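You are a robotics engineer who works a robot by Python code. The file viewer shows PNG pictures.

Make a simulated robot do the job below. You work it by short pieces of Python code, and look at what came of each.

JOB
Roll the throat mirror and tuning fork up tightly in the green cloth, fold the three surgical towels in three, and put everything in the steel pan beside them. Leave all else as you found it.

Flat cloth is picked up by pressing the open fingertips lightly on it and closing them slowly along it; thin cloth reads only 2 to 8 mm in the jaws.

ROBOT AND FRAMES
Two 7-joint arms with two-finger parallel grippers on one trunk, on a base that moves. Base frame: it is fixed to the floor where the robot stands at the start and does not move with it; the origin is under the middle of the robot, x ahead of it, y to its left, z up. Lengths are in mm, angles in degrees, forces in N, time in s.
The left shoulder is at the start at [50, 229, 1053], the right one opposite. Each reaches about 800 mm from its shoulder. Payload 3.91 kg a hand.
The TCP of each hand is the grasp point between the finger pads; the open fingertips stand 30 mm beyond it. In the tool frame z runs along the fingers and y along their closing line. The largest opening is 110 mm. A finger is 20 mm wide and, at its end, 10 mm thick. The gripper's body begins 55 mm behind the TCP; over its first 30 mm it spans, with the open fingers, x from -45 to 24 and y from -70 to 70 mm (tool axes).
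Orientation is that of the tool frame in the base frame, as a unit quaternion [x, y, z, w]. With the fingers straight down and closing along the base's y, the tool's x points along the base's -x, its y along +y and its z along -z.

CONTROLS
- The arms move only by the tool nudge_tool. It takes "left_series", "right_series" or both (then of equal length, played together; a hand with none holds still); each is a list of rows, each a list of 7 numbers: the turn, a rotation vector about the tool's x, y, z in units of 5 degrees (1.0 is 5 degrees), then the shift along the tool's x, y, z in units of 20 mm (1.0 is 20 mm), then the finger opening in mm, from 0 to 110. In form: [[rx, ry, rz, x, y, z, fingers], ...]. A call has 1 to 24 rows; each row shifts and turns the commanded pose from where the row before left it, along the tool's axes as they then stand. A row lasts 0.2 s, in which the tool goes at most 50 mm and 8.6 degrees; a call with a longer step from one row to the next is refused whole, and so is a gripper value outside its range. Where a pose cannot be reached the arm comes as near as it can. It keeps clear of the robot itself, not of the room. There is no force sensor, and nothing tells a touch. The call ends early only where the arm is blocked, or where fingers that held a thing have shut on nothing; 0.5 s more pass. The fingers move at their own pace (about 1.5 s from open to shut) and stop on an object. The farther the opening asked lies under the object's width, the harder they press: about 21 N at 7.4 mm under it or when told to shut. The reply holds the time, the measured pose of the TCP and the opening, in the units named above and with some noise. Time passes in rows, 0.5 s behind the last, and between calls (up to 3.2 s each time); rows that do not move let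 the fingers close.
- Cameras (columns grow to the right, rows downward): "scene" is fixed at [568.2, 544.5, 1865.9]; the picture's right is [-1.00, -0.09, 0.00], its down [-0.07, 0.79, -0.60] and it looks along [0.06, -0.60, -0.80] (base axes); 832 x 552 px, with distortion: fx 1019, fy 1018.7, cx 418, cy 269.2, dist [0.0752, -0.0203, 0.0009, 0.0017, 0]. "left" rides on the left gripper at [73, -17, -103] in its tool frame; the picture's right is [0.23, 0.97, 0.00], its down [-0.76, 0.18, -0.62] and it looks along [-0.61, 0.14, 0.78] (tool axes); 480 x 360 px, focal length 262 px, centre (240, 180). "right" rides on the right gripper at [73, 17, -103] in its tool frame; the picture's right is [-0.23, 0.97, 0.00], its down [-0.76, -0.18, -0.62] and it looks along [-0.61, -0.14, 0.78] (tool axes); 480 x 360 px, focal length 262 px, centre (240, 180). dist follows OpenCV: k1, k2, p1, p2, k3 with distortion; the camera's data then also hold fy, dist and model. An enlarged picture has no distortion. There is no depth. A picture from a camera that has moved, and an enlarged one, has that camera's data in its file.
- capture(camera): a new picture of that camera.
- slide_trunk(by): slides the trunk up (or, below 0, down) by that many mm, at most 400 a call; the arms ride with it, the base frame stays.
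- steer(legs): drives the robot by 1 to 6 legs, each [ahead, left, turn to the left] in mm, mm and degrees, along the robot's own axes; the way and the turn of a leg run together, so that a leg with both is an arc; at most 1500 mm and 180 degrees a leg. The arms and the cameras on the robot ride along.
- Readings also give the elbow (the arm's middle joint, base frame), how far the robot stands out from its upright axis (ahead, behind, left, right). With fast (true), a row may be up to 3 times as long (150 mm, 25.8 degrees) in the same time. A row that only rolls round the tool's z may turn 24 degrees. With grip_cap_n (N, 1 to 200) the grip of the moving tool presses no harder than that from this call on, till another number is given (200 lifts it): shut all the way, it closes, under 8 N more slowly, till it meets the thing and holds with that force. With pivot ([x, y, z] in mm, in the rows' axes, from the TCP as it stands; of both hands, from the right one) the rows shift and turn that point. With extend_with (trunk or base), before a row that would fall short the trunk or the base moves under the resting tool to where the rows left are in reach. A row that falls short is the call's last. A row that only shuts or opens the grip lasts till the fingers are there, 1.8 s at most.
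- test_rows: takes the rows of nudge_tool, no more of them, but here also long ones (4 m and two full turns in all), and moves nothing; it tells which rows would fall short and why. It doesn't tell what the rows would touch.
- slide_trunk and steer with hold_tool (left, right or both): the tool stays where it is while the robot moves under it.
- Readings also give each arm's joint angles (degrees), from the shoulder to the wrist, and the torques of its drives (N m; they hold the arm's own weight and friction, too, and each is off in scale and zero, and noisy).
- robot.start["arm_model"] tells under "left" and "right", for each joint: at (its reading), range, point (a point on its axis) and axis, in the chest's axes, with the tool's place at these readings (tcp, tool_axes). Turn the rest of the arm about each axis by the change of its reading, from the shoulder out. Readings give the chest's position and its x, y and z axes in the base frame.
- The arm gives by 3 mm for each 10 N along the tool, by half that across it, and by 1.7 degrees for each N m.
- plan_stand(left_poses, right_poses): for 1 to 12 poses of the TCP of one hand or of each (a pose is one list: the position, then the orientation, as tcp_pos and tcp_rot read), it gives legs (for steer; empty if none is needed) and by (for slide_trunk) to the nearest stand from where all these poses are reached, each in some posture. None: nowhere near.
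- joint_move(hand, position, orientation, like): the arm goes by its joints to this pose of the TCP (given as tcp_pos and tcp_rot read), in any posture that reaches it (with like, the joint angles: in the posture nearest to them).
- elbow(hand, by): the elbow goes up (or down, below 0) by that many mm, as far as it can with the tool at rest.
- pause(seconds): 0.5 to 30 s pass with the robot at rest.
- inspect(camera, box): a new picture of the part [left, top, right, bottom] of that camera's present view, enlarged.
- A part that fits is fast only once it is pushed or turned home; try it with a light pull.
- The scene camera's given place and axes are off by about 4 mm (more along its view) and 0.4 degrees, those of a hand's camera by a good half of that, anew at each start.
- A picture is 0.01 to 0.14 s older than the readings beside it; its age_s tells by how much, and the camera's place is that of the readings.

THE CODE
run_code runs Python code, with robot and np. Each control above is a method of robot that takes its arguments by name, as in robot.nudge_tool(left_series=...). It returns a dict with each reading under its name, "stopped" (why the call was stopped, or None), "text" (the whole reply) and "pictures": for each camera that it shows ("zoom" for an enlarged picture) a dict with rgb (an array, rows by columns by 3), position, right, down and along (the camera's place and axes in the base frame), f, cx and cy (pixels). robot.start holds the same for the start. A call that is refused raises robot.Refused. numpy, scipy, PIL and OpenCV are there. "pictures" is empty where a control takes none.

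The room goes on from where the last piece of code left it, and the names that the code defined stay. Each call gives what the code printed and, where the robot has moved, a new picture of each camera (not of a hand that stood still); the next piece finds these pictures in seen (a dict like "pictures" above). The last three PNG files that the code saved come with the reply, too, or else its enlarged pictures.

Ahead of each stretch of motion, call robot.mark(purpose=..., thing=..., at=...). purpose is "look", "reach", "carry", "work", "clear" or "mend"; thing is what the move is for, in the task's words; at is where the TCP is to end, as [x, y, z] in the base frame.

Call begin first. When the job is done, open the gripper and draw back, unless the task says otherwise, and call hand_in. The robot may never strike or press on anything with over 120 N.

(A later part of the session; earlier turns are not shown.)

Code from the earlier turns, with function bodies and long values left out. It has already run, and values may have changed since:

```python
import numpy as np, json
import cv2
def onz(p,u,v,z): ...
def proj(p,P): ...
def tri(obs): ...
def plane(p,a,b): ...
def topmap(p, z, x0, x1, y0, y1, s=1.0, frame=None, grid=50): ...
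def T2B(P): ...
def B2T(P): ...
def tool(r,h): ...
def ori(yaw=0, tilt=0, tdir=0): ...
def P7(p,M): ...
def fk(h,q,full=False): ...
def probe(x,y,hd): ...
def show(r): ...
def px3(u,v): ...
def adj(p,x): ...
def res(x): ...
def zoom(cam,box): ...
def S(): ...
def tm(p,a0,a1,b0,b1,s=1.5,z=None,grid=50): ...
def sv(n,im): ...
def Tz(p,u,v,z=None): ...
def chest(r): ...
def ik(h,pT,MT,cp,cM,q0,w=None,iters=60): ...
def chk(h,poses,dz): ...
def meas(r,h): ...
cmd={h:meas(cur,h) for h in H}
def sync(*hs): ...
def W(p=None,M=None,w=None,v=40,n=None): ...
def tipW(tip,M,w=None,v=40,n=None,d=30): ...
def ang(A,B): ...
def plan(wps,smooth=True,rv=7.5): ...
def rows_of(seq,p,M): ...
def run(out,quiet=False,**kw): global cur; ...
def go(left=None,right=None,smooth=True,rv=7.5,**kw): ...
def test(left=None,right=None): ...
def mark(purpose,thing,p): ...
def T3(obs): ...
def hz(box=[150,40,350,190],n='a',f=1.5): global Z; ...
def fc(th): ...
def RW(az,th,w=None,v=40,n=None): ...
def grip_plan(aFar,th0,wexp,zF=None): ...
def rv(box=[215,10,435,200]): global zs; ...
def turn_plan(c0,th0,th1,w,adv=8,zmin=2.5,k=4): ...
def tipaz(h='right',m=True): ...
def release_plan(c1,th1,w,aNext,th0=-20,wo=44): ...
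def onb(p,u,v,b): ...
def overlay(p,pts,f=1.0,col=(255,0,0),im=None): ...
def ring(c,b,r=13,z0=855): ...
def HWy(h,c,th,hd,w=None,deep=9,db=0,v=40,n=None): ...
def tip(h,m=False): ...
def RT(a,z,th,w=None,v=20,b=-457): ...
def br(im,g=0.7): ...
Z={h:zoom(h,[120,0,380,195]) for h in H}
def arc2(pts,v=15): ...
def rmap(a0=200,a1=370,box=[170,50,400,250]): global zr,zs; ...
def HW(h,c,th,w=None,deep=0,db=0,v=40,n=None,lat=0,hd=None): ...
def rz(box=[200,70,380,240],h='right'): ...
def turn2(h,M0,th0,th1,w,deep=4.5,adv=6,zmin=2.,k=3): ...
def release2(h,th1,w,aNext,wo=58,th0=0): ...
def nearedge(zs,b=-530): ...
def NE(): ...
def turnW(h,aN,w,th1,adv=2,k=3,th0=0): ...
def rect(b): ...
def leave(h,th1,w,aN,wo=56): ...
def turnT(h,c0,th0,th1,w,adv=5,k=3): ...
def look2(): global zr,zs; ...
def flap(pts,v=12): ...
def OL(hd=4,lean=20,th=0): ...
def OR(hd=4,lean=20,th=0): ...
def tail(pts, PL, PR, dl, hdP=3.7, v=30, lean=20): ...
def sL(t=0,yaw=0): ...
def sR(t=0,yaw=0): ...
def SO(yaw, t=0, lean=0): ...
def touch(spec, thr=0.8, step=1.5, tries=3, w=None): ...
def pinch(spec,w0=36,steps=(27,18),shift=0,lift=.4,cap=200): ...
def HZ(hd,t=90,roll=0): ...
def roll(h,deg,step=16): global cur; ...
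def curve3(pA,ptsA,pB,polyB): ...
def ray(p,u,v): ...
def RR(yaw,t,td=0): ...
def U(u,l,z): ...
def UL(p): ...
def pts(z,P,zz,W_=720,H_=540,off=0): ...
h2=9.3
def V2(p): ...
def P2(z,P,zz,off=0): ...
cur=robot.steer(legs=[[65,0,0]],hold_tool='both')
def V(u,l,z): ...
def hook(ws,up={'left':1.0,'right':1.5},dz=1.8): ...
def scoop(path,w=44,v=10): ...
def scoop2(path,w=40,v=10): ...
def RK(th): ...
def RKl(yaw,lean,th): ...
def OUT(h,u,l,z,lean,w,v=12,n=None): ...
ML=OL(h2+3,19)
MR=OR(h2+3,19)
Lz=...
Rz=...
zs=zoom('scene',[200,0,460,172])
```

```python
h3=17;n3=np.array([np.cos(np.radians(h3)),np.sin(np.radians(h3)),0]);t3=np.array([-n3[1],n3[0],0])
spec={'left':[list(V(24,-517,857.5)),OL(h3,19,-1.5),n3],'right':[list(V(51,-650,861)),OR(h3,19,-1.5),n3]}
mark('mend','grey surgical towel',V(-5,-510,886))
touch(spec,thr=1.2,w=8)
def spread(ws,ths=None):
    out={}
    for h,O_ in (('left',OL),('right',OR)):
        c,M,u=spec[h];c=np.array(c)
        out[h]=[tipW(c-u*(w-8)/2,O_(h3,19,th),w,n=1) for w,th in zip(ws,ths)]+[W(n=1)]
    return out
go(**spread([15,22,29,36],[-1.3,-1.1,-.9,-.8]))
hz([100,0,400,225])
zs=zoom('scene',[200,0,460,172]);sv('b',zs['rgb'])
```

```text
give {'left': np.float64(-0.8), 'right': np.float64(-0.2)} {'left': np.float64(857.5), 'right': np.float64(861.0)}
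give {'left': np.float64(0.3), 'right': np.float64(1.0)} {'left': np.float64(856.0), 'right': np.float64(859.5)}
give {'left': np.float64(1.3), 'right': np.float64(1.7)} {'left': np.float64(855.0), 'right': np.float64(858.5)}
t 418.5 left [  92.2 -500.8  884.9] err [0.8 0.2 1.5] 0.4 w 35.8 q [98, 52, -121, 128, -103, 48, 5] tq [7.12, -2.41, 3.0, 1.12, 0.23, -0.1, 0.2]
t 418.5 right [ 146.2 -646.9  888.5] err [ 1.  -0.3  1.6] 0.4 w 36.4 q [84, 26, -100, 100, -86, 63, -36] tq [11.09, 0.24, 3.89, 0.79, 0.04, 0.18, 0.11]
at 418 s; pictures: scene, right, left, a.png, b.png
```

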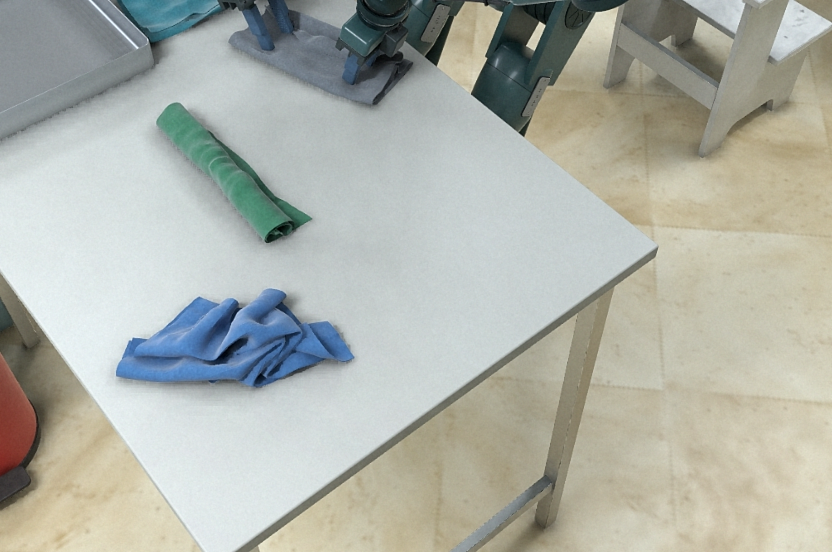

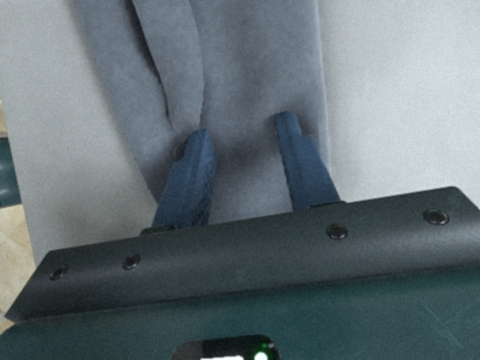

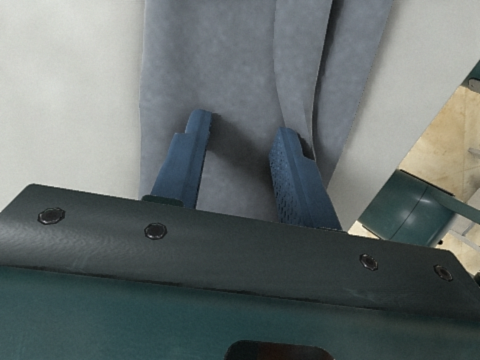

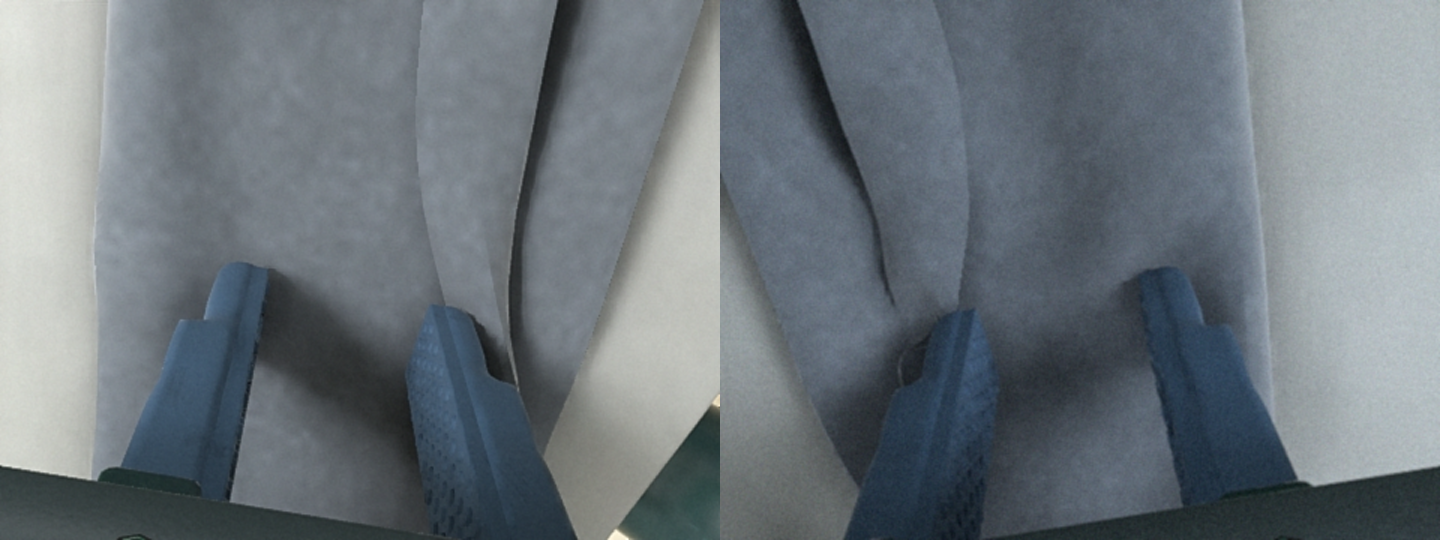

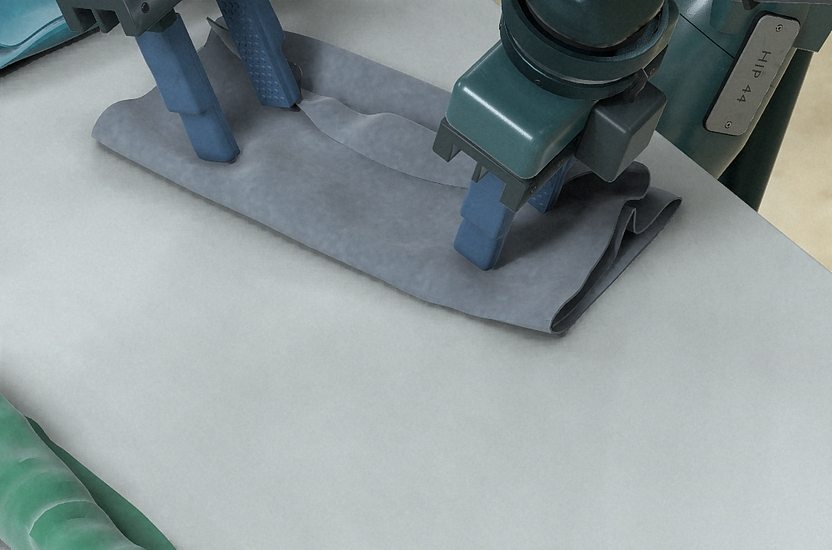

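```python
mark('mend','grey surgical towel',V(-7,-510,886))
go(**spread([44,52,60,68],[-.7,-.5,-.3,-.2]))
hz([80,0,420,255])
zs=zoom('scene',[200,0,460,172]);sv('b',zs['rgb'])
```

```text
t 419.6 left [  75.9 -505.3  884.6] err [0.2 0.4 1.2] 0.4 w 68.2 q [98, 52, -121, 132, -108, 49, 10] tq [7.61, -1.62, 3.66, 0.93, 0.21, -0.21, 0.19]
t 419.6 right [ 130.  -651.6  888.3] err [ 0.4 -0.3  1.4] 0.3 w 67.6 q [84, 28, -100, 105, -88, 62, -33] tq [11.32, 0.0, 4.16, 0.88, 0.06, 0.01, 0.13]
at 420 s; pictures: scene, right, left, a.png, b.png
```

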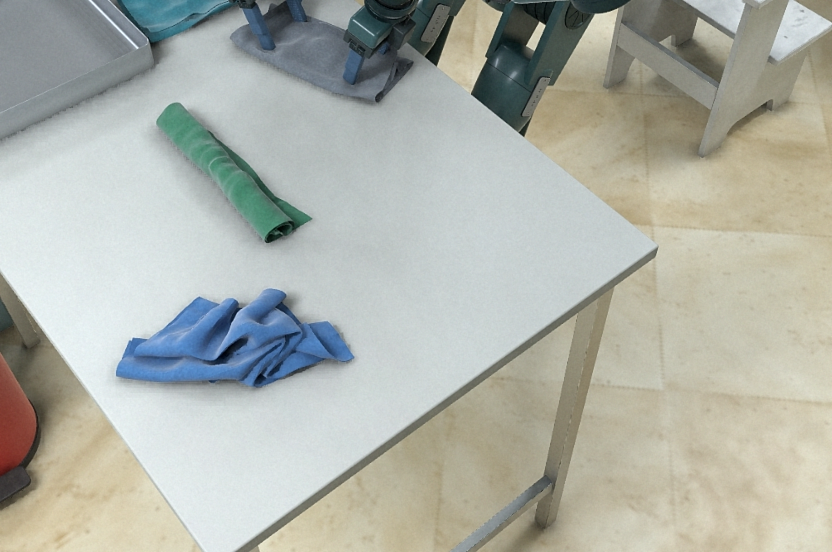

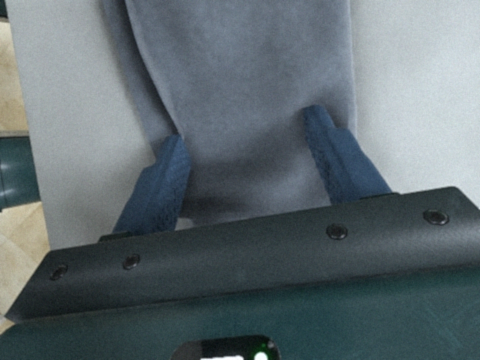

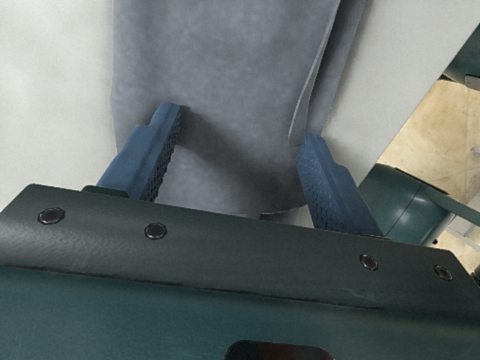

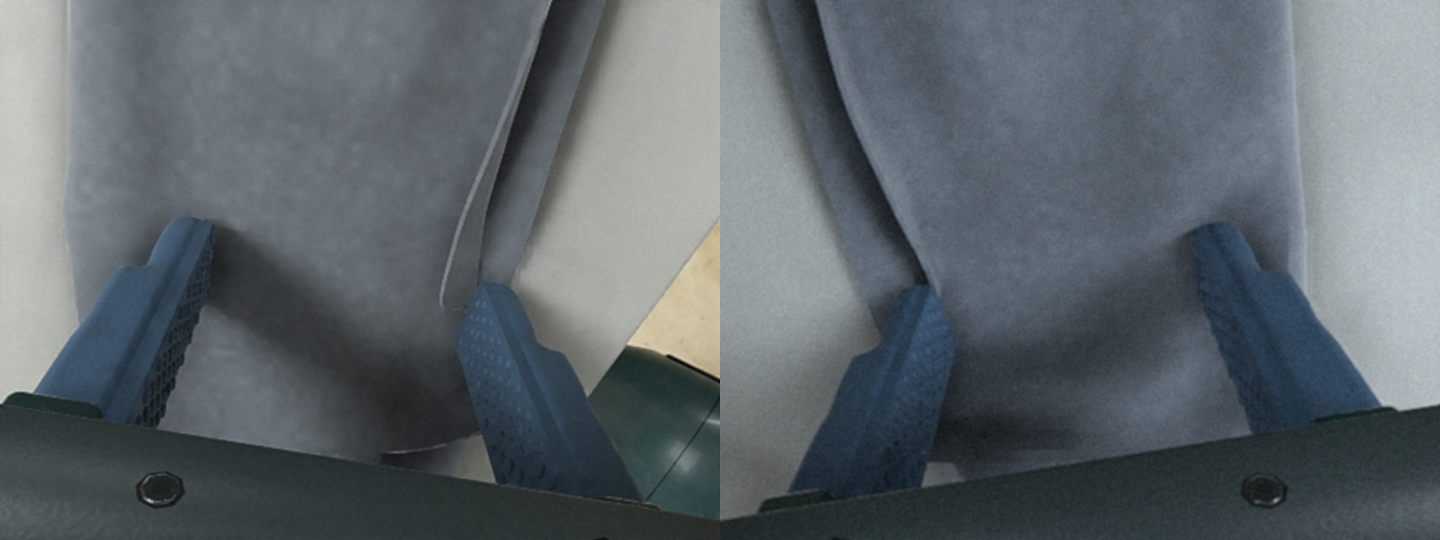

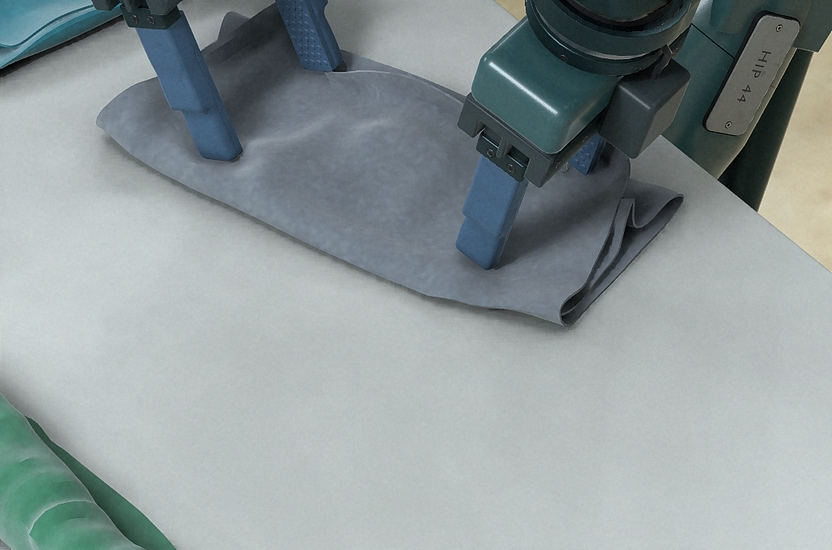

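```python
mark('clear','grey surgical towel',cmd['left'][0]+[0,0,45])
go(left=[tipW(tip('left')+[-2,0,12],cmd['left'][1],v=12),tipW(tip('left')+[-4,8,45],cmd['left'][1],v=20)],right=[tipW(tip('right')+[-2,0,12],cmd['right'][1],v=12),tipW(tip('right')+[0,-8,45],cmd['right'][1],v=20)])
hz([100,0,400,225])
zs=zoom('scene',[200,0,460,172]);sv('b',zs['rgb'])
```

```text
t 420.9 left [  71.  -497.1  927.7] err [-0.8  0.6 -0.7] 0.3 w 68.2 q [103, 56, -118, 135, -99, 54, 6] tq [8.79, -1.51, 4.99, 0.56, -0.14, -0.41, 0.13]
t 420.9 right [ 129.9 -659.9  932.2] err [ 0.3 -0.6  0.3] 0.3 w 67.7 q [88, 30, -97, 107, -84, 66, -32] tq [11.96, -0.61, 5.26, 0.28, -0.01, -0.16, 0.04]
at 421 s; pictures: scene, right, left, a.png, b.png
```

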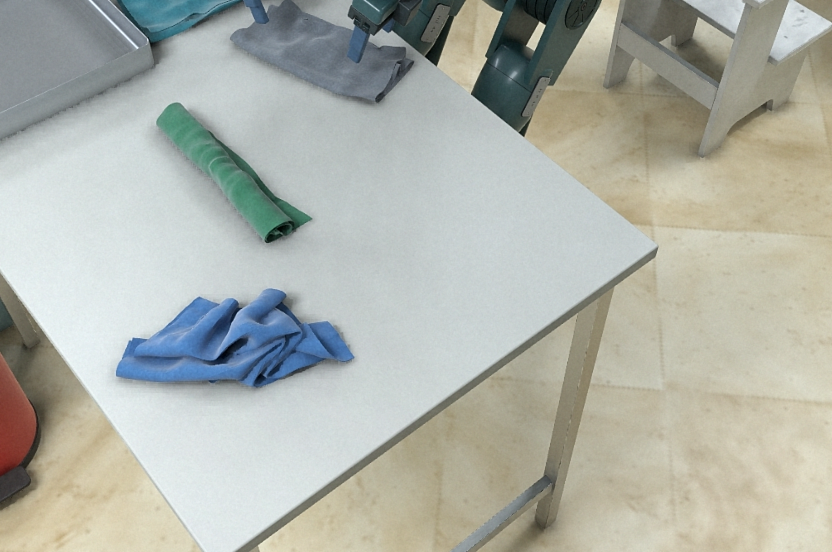

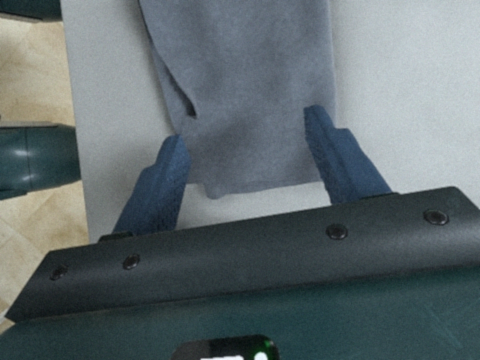

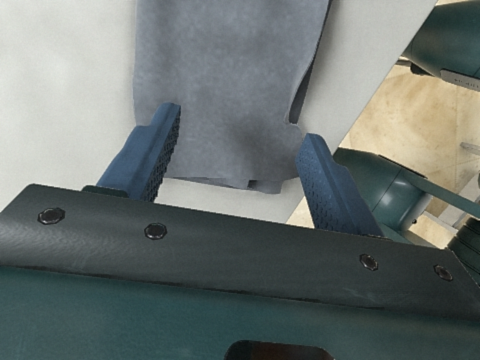

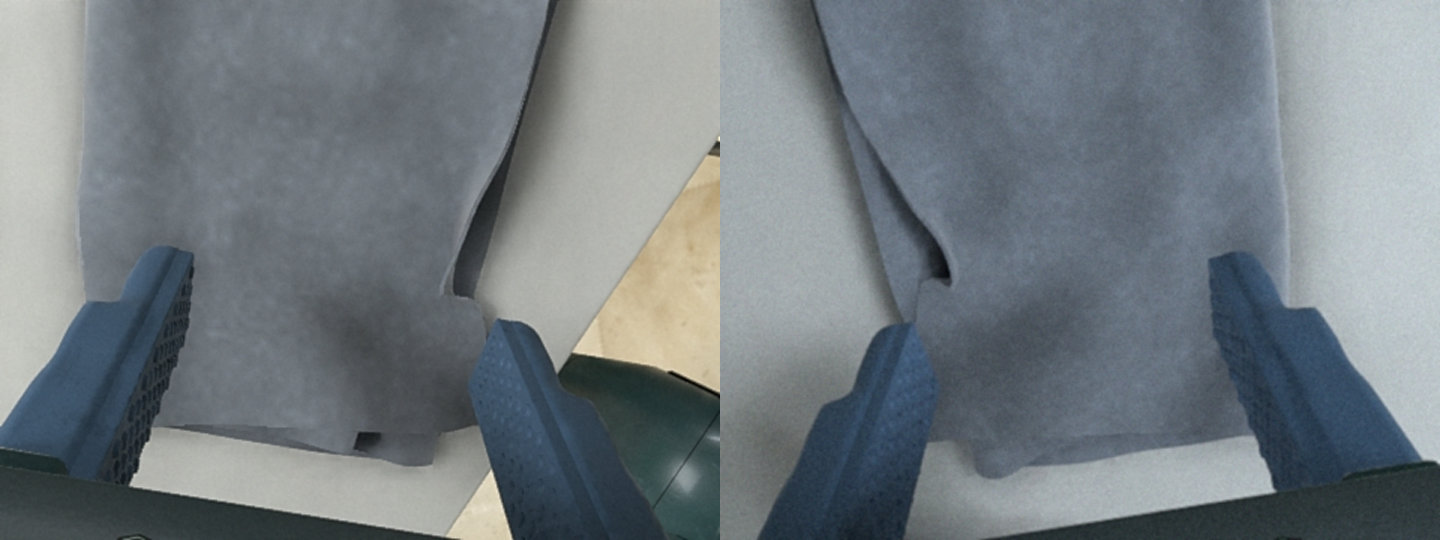

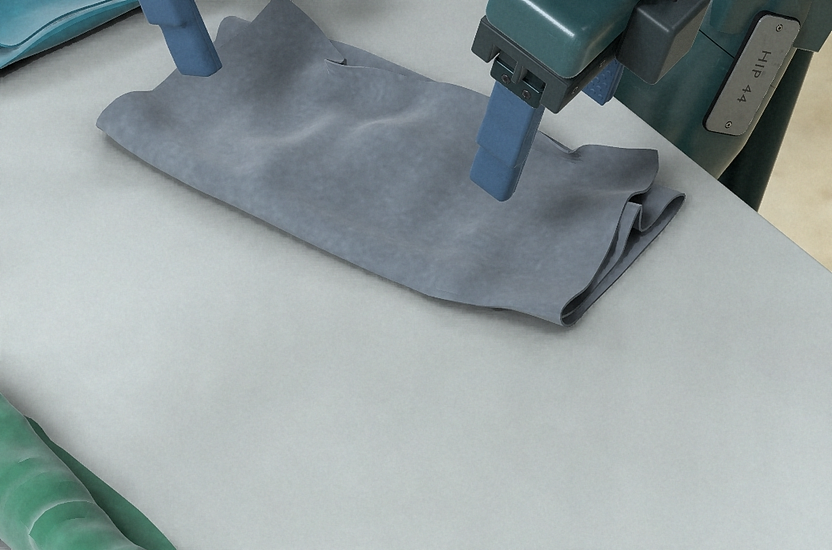

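```python
zb=zoom('scene',[105,255,365,427]);sv('a',zb['rgb'])
zb1=zoom('scene',[105,280,245,400]);zb2=zoom('scene',[225,280,365,400])
sv('b',zb1['rgb']);sv('c',zb2['rgb']);print(zb1['rgb'].shape)
```

```text
(550, 832, 3)
at 421 s; pictures: a.png, b.png, c.png
```

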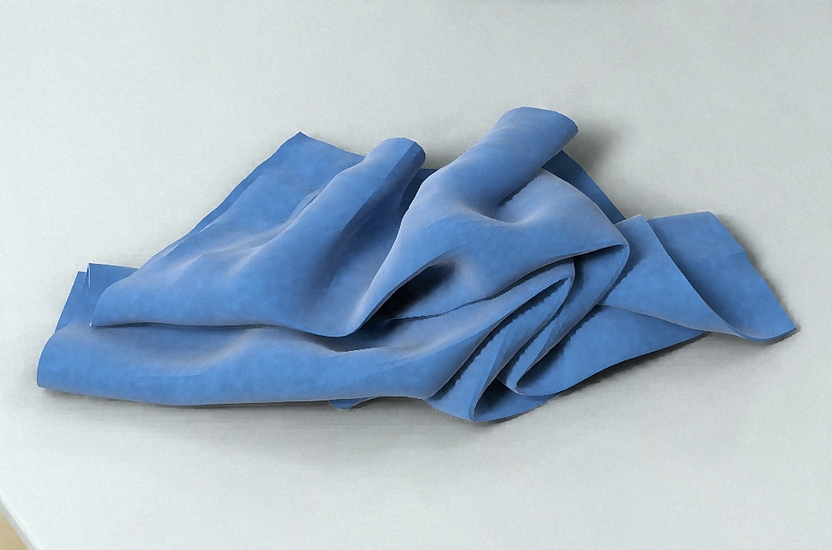

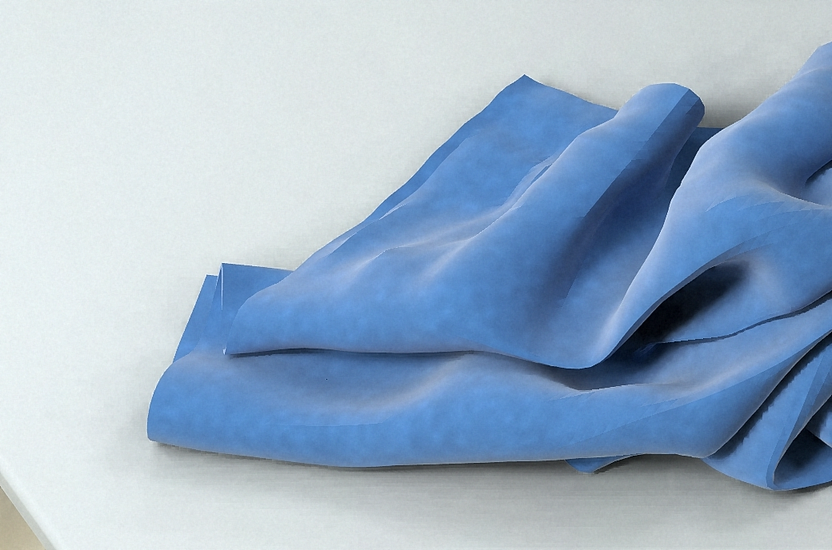

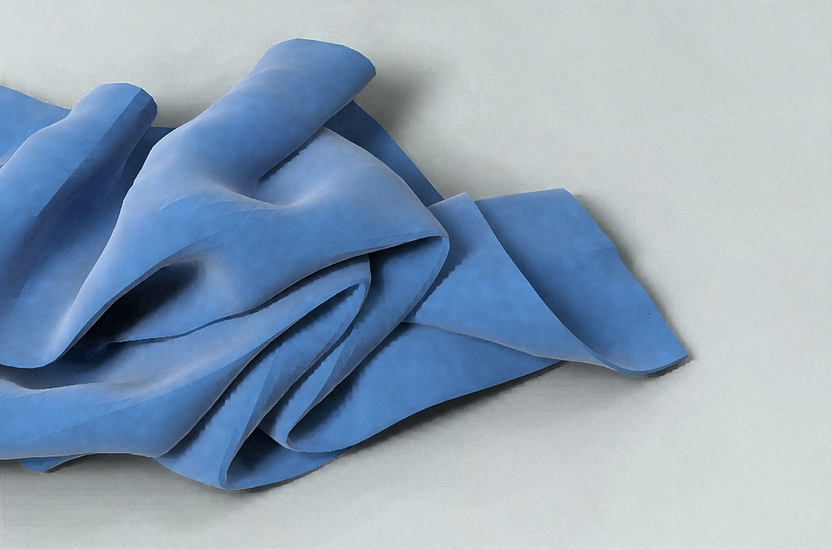

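```python
zA=zoom('scene',[160,282,250,342]);sv('a',zA['rgb'])
for nm,P,z in [('A',[(300,132)],856),('short',[(270,158),(230,195),(190,233)],857),('long',[(330,146),(365,158),(428,168)],856),('B',[(78,272),(55,335)],856),('C',[(797,330),(712,212),(645,218)],857),('D',[(345,408)],856)]:
    print(nm,[Tz(zb,u,v,z)[:2].round(1).tolist() for u,v in P])
sv('b',tm(zb,360,660,-360,-80,3,z=858))
```

```text
A [[491.3, -309.8]]
short [[507.0, -306.0], [527.8, -301.1], [548.5, -295.8]]
long [[486.1, -296.8], [479.0, -283.5], [463.2, -264.1]]
B [[589.4, -308.2], [610.0, -289.3]]
C [[401.0, -115.7], [393.2, -177.8], [414.1, -191.8]]
D [[545.7, -194.7]]
at 421 s; pictures: a.png, b.png
```

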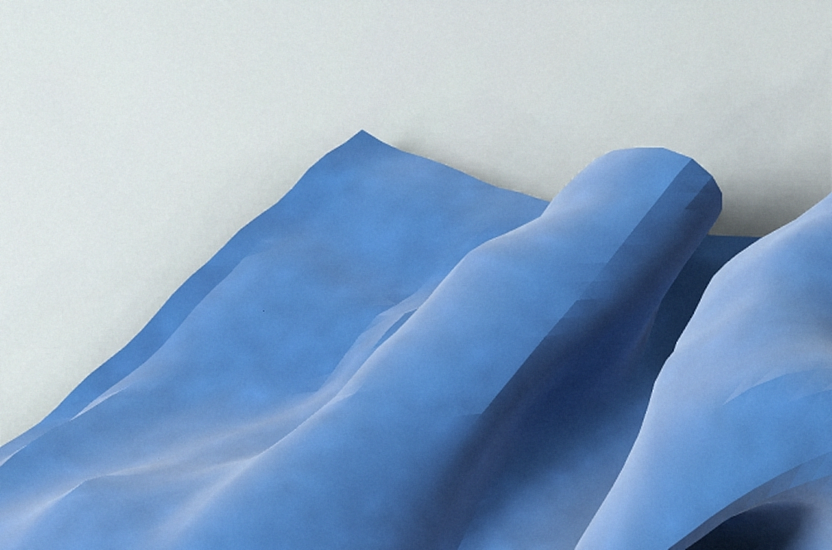

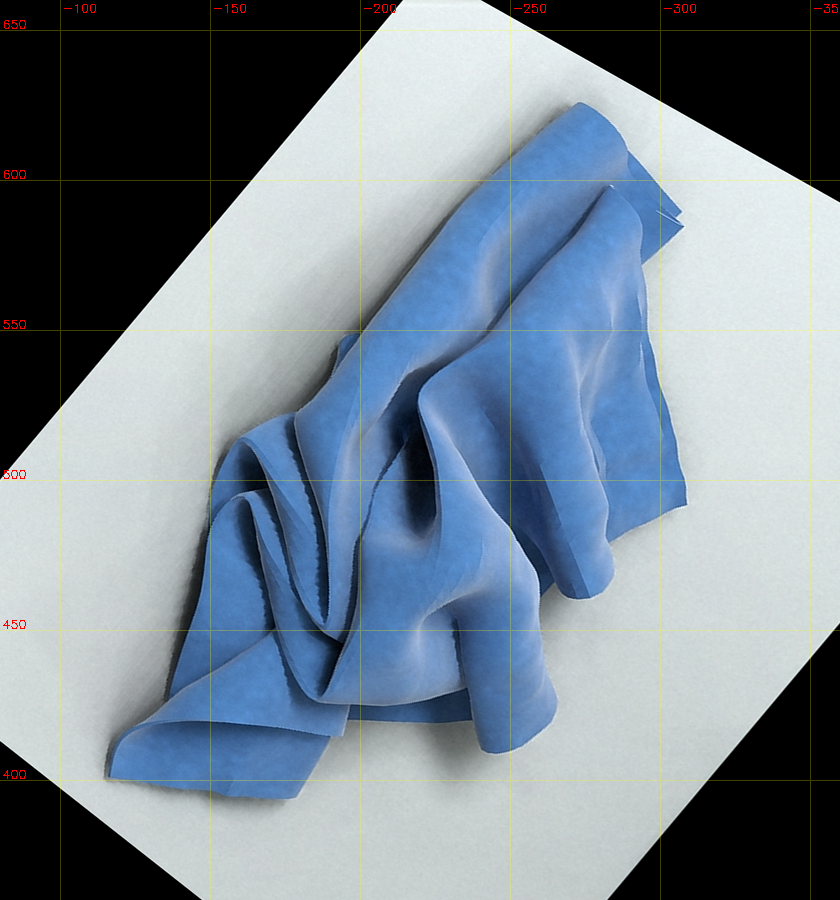

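```python
print(cur['stands out'])
mark('reach','blue surgical towel',[190,-315,932])
cur=robot.steer(legs=[[60,345,0]]);show(cur);sync()
```

```text
[460.0, 300.0, 540.0, 430.0]
t 424.6 stopped None
left [ 132.4 -151.   927.3] z-axis [ 0.09 -0.31 -0.95] x-axis [ 0.28 -0.9   0.33] w 68.2 q [103.2, 56.5, -118.2, 135.2, -98.8, 53.7, 6.2]
right [ 192.2 -313.2  931.7] z-axis [-0.1   0.31 -0.94] x-axis [-0.28  0.9   0.33] w 67.7 q [87.7, 29.7, -97.1, 107.4, -84.0, 66.3, -32.4]
base [-197.7 -294.9] 44.5 chest z 1164.1
at 425 s; pictures: scene, right, left
```

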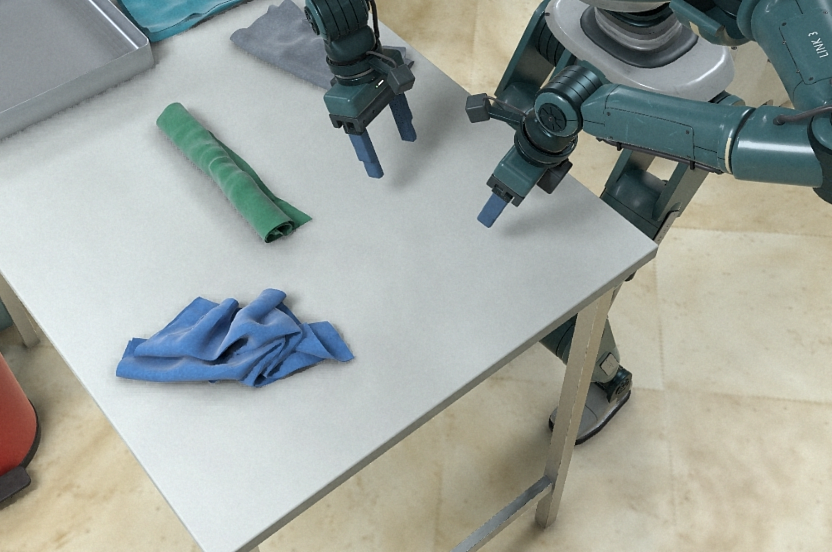

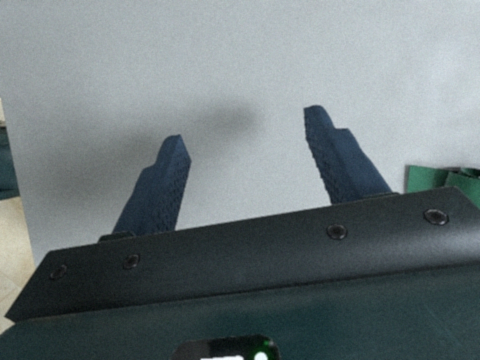

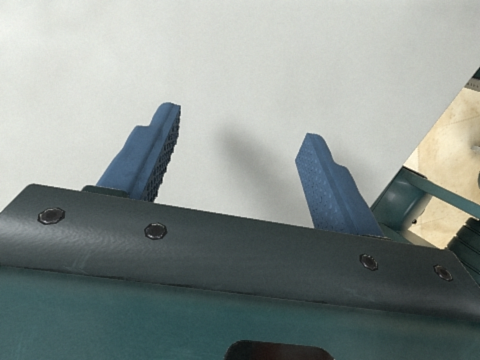

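```python
ML=ori(-7,10,-7)
Lw=[tipW([250,-150,935],ori(55,10,-50),38),tipW([403,-154,905],ML,38)]
test(Lw+[tipW([409,-154,852],ML,38)],None)
mark('reach','blue surgical towel',[404,-154,884])
go(left=Lw,rv=8.3)
zl=zoom('left',[120,0,380,195]);sv('a',cv2.resize(zl['rgb'],None,fx=2,fy=2,interpolation=cv2.INTER_CUBIC))
zs=zoom('scene',[270,290,380,380]);sv('b',zs['rgb'])
```

```text
every row is in reach
t 428.5 left [ 398.  -153.1  935.1] err [0.2 0.3 0.6] 0.2 w 38.4 q [97, 24, -110, 71, -85, 68, -140] tq [17.15, -0.6, 6.09, -1.08, -0.05, -0.17, 0.16]
at 429 s; pictures: scene, left, a.png, b.png
```

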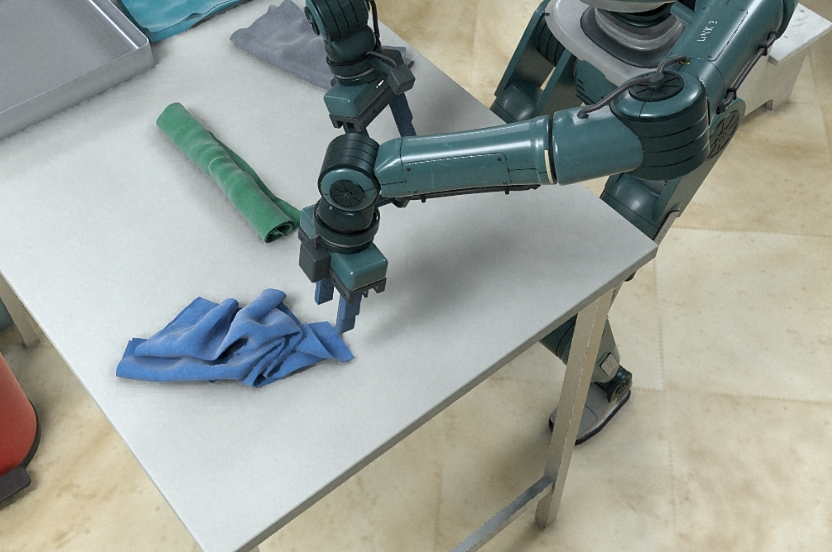

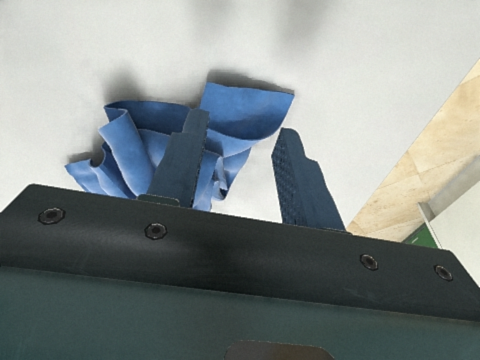

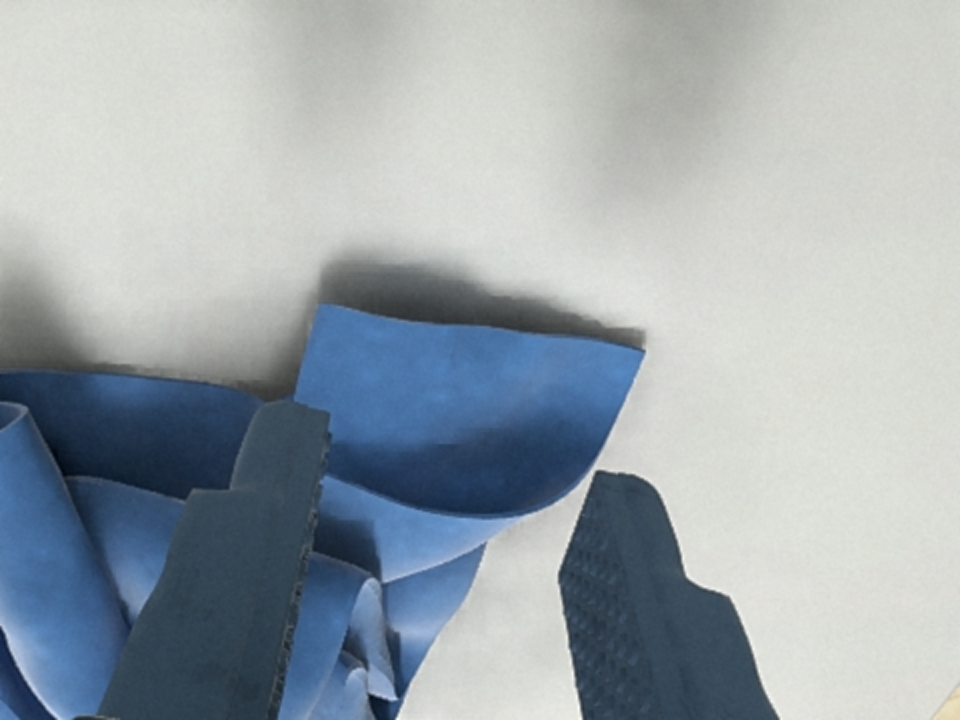

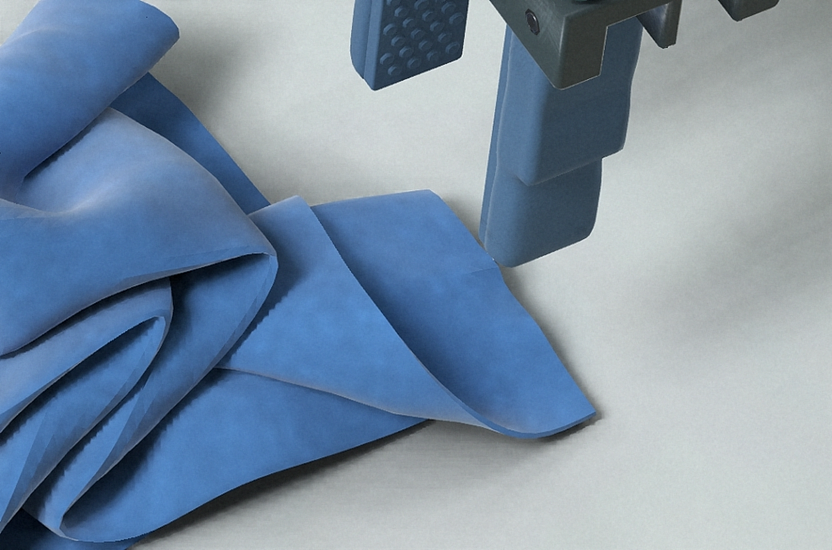

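```python
print('corner',T3([(zl,645/2,350/2),(zs,597,413)]),Tz(zl,322.5,175,854.5).round(1))
print('fold end',T3([(zl,161,151.5),(zs,430,190)]))
print('E1',[Tz(zl,u/2,v/2,z)[:2].round(1).tolist() for u,v,z in [(645,350,855),(560,337,856),(470,325,859),(400,320,862),(322,303,865)]])
print('E2',[Tz(zl,u/2,v/2,z)[:2].round(1).tolist() for u,v,z in [(622,405,855),(595,462,856),(550,503,862),(490,518,870),(325,478,880)]])
print('curl top',T3([(zl,325/2,478/2),(zs,330,240)]))
```

```text
corner (array([ 400.7, -117.2,  856.2]), array([0.6, 0.6])) [ 402.  -117.2  854.5]
fold end (array([ 395.8, -177.3,  861.2]), array([1.2, 1.2]))
E1 [[401.7, -117.3], [400.5, -134.0], [398.6, -151.3], [397.5, -164.1], [394.4, -177.8]]
E2 [[414.2, -118.8], [427.8, -121.3], [435.1, -129.7], [434.3, -142.5], [420.7, -175.2]]
curl top (array([ 422.8, -173.4,  875.2]), array([2.6, 2.6]))
at 429 s; pictures: none, as the robot has not moved
```

```python
ML=ori(-5.5,10,-5.5)
spec={'left':[[413,-145,853.5],ML,np.array([.096,.995,0])]}
mark('reach','blue surgical towel',[408,-145,883])
go(left=[tipW([408,-146,878],ML,38,v=16)],quiet=True)
touch(spec,thr=1.6,w=38)
zl=zoom('left',[140,40,340,190]);sv('a',cv2.resize(zl['rgb'],None,fx=2,fy=2,interpolation=cv2.INTER_CUBIC))
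```

```text
give {'left': np.float64(2.3)} {'left': 853.5}
at 430 s; pictures: scene, left, a.png
```

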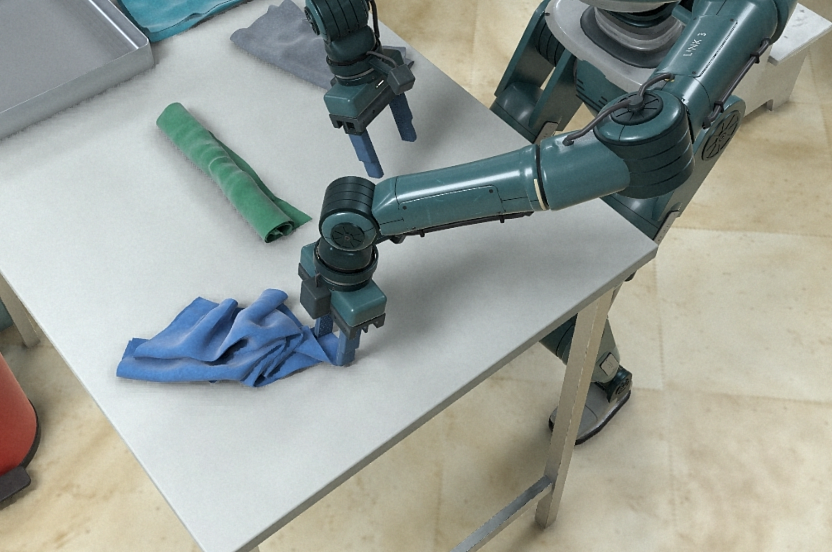

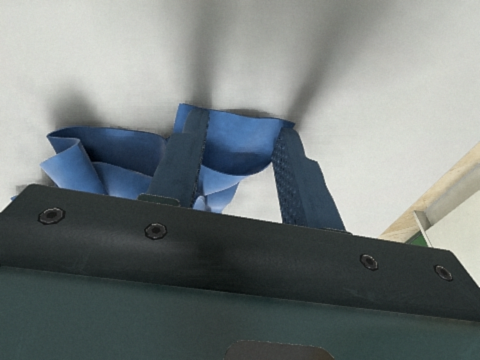

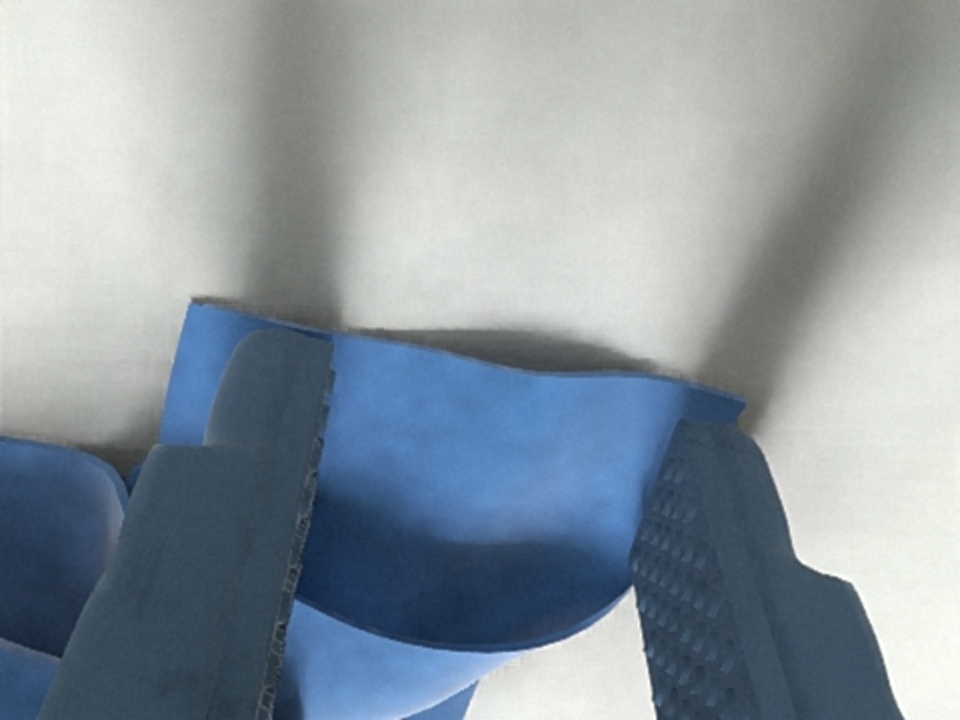

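```python
ML=ori(-5.5,2,-5.5)
spec={'left':[[413.5,-145,852.2],ML,np.array([.096,.995,0])]}
c=np.array(spec['left'][0])
go(left=[tipW(c,ML,38,n=1)]+[tipW(c,ML,w,n=1) for w in (28,18)]+[tipW(c+[0,0,.8],ML,0,n=1),W(n=1)],grip_cap_n=200)
zl=zoom('left',[140,40,340,190]);sv('a',cv2.resize(zl['rgb'],None,fx=2,fy=2,interpolation=cv2.INTER_CUBIC))
zs=zoom('scene',[270,290,380,380]);sv('b',zs['rgb'])
```

```text
t 433.0 left [ 412.7 -145.   886.2] err [ 0.2 -0.1  3.2] 0.5 w 4.2 q [89, 16, -109, 52, -80, 72, -150] tq [15.29, -1.18, 4.2, -0.8, 0.17, -0.13, 0.11]
at 433 s; pictures: scene, left, a.png, b.png
```

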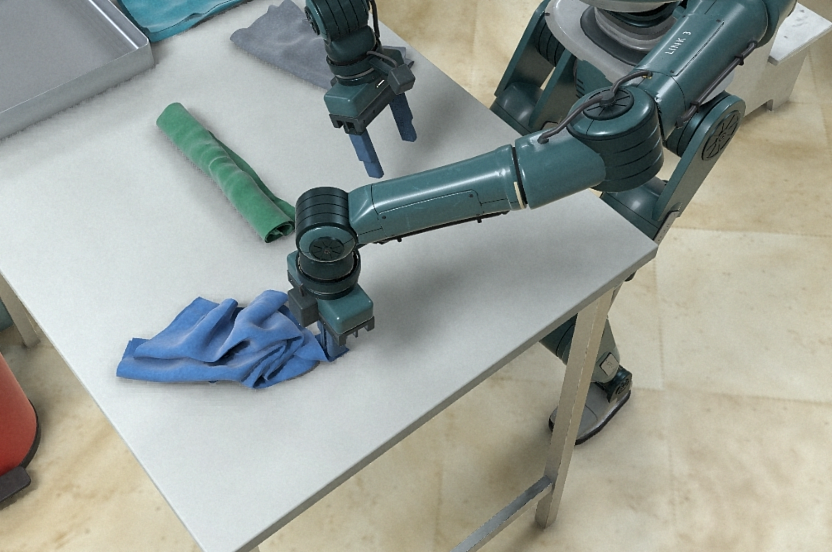

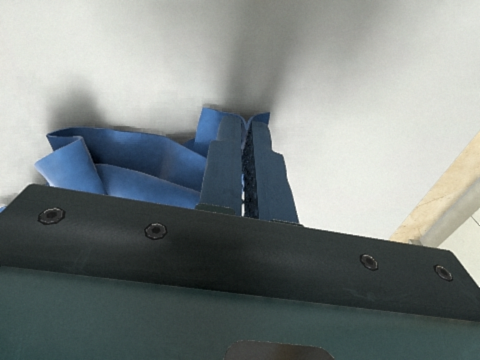

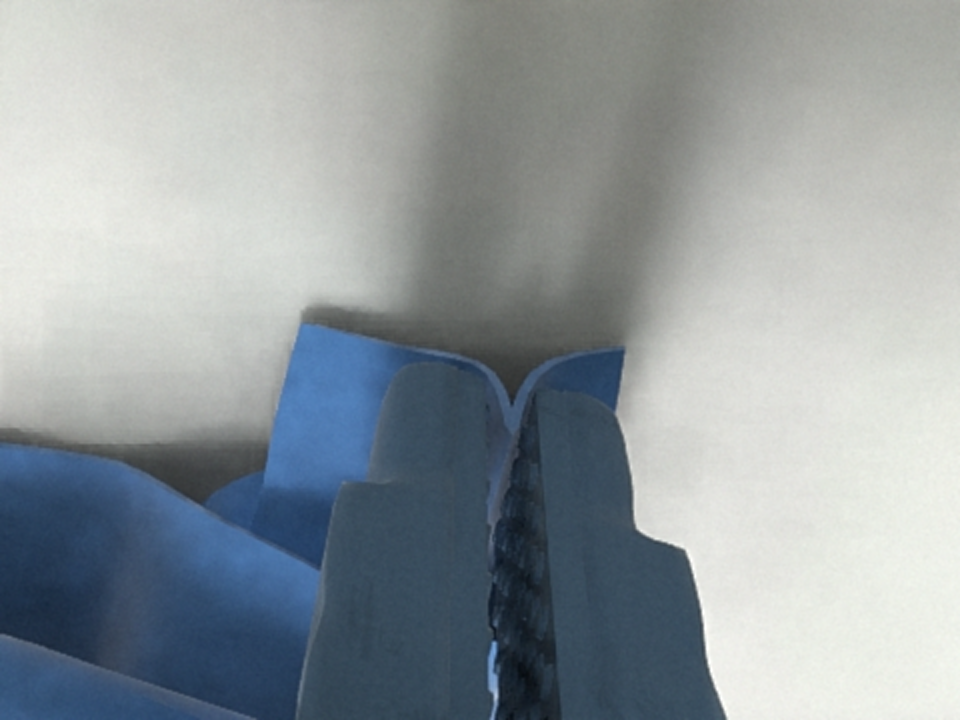

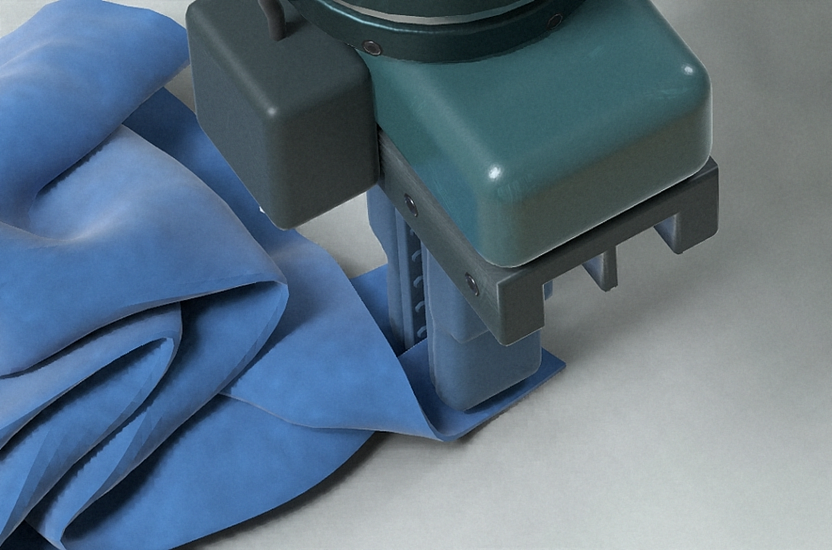

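```python
mark('carry','blue surgical towel',[395,-150,960])
go(left=[tipW(c+[0,0,12],ML,v=10),tipW([400,-148,930],ori(2,8,0),v=22)])
zl=zoom('left',[100,20,380,230]);sv('a',cv2.resize(zl['rgb'],None,fx=2,fy=2,interpolation=cv2.INTER_CUBIC))
zs=zoom('scene',[210,250,400,400]);sv('b',zs['rgb'])
```

```text
t 434.7 left [ 396.3 -147.9  960.8] err [0.4 0.1 1.1] 0.2 w 4.2 q [100, 23, -111, 70, -81, 72, -133] tq [16.33, -0.24, 5.97, -1.55, -0.04, -0.26, 0.13]
at 435 s; pictures: scene, left, a.png, b.png
```

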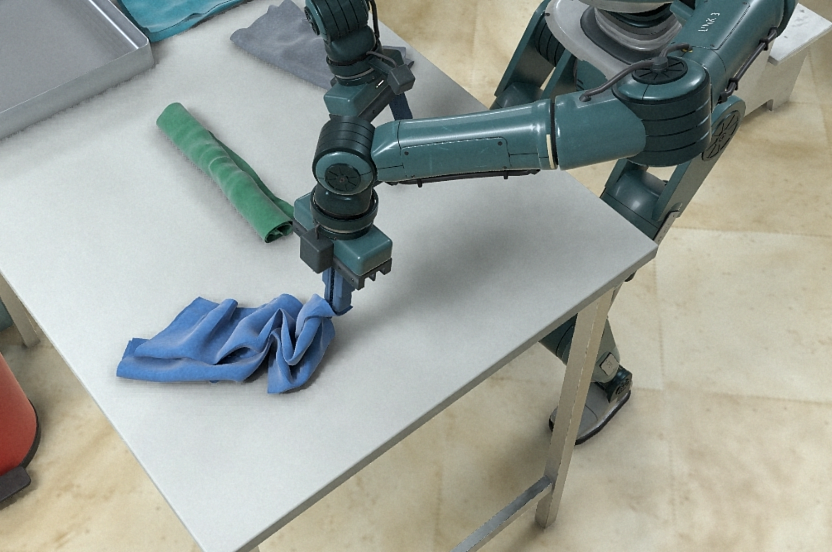

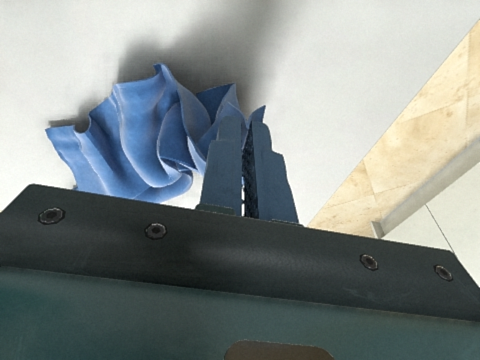

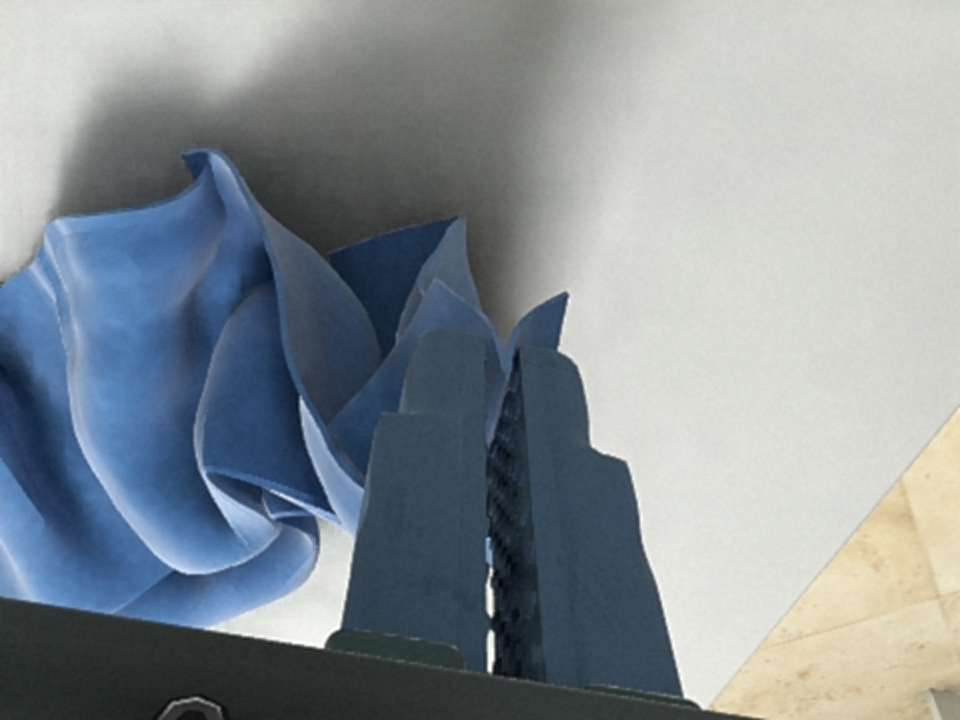

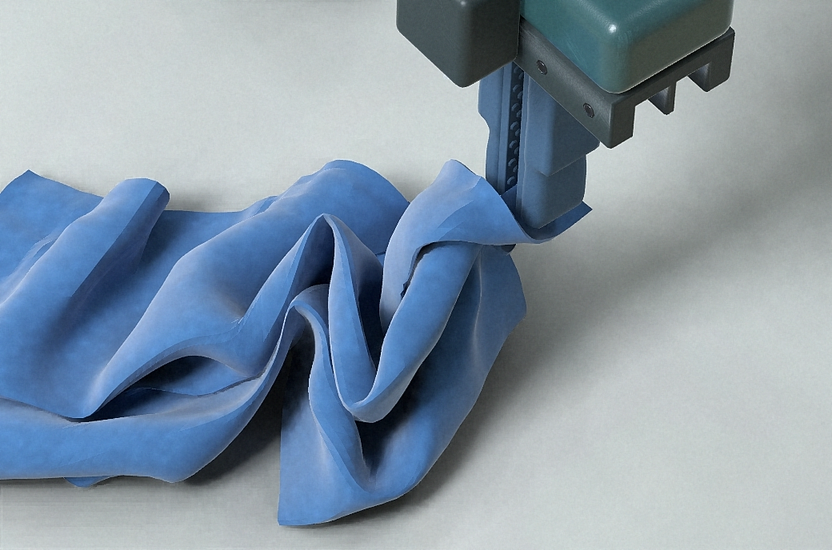

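```python
Lw=[tipW([375,-158,1040],ori(20,20,0),v=35),tipW([330,-168,1160],ori(40,35,0),v=40),tipW([290,-172,1260],ori(55,45,0),v=30)]
test(Lw,None)
mark('carry','blue surgical towel',Lw[-1]['p'])
go(left=Lw)
zs=zoom('scene',[150,0,600,300]);sv('b',zs['rgb'])
```

```text
every row is in reach
t 437.7 left [ 268.1 -171.3 1282.2] err [-0.7  0.7  1. ] 0.3 w 3.9 q [139, 36, -99, 108, -88, 83, -54] tq [9.79, -2.48, 5.13, -4.18, -0.74, -0.34, 0.13]
at 438 s; pictures: scene, left, b.png
```

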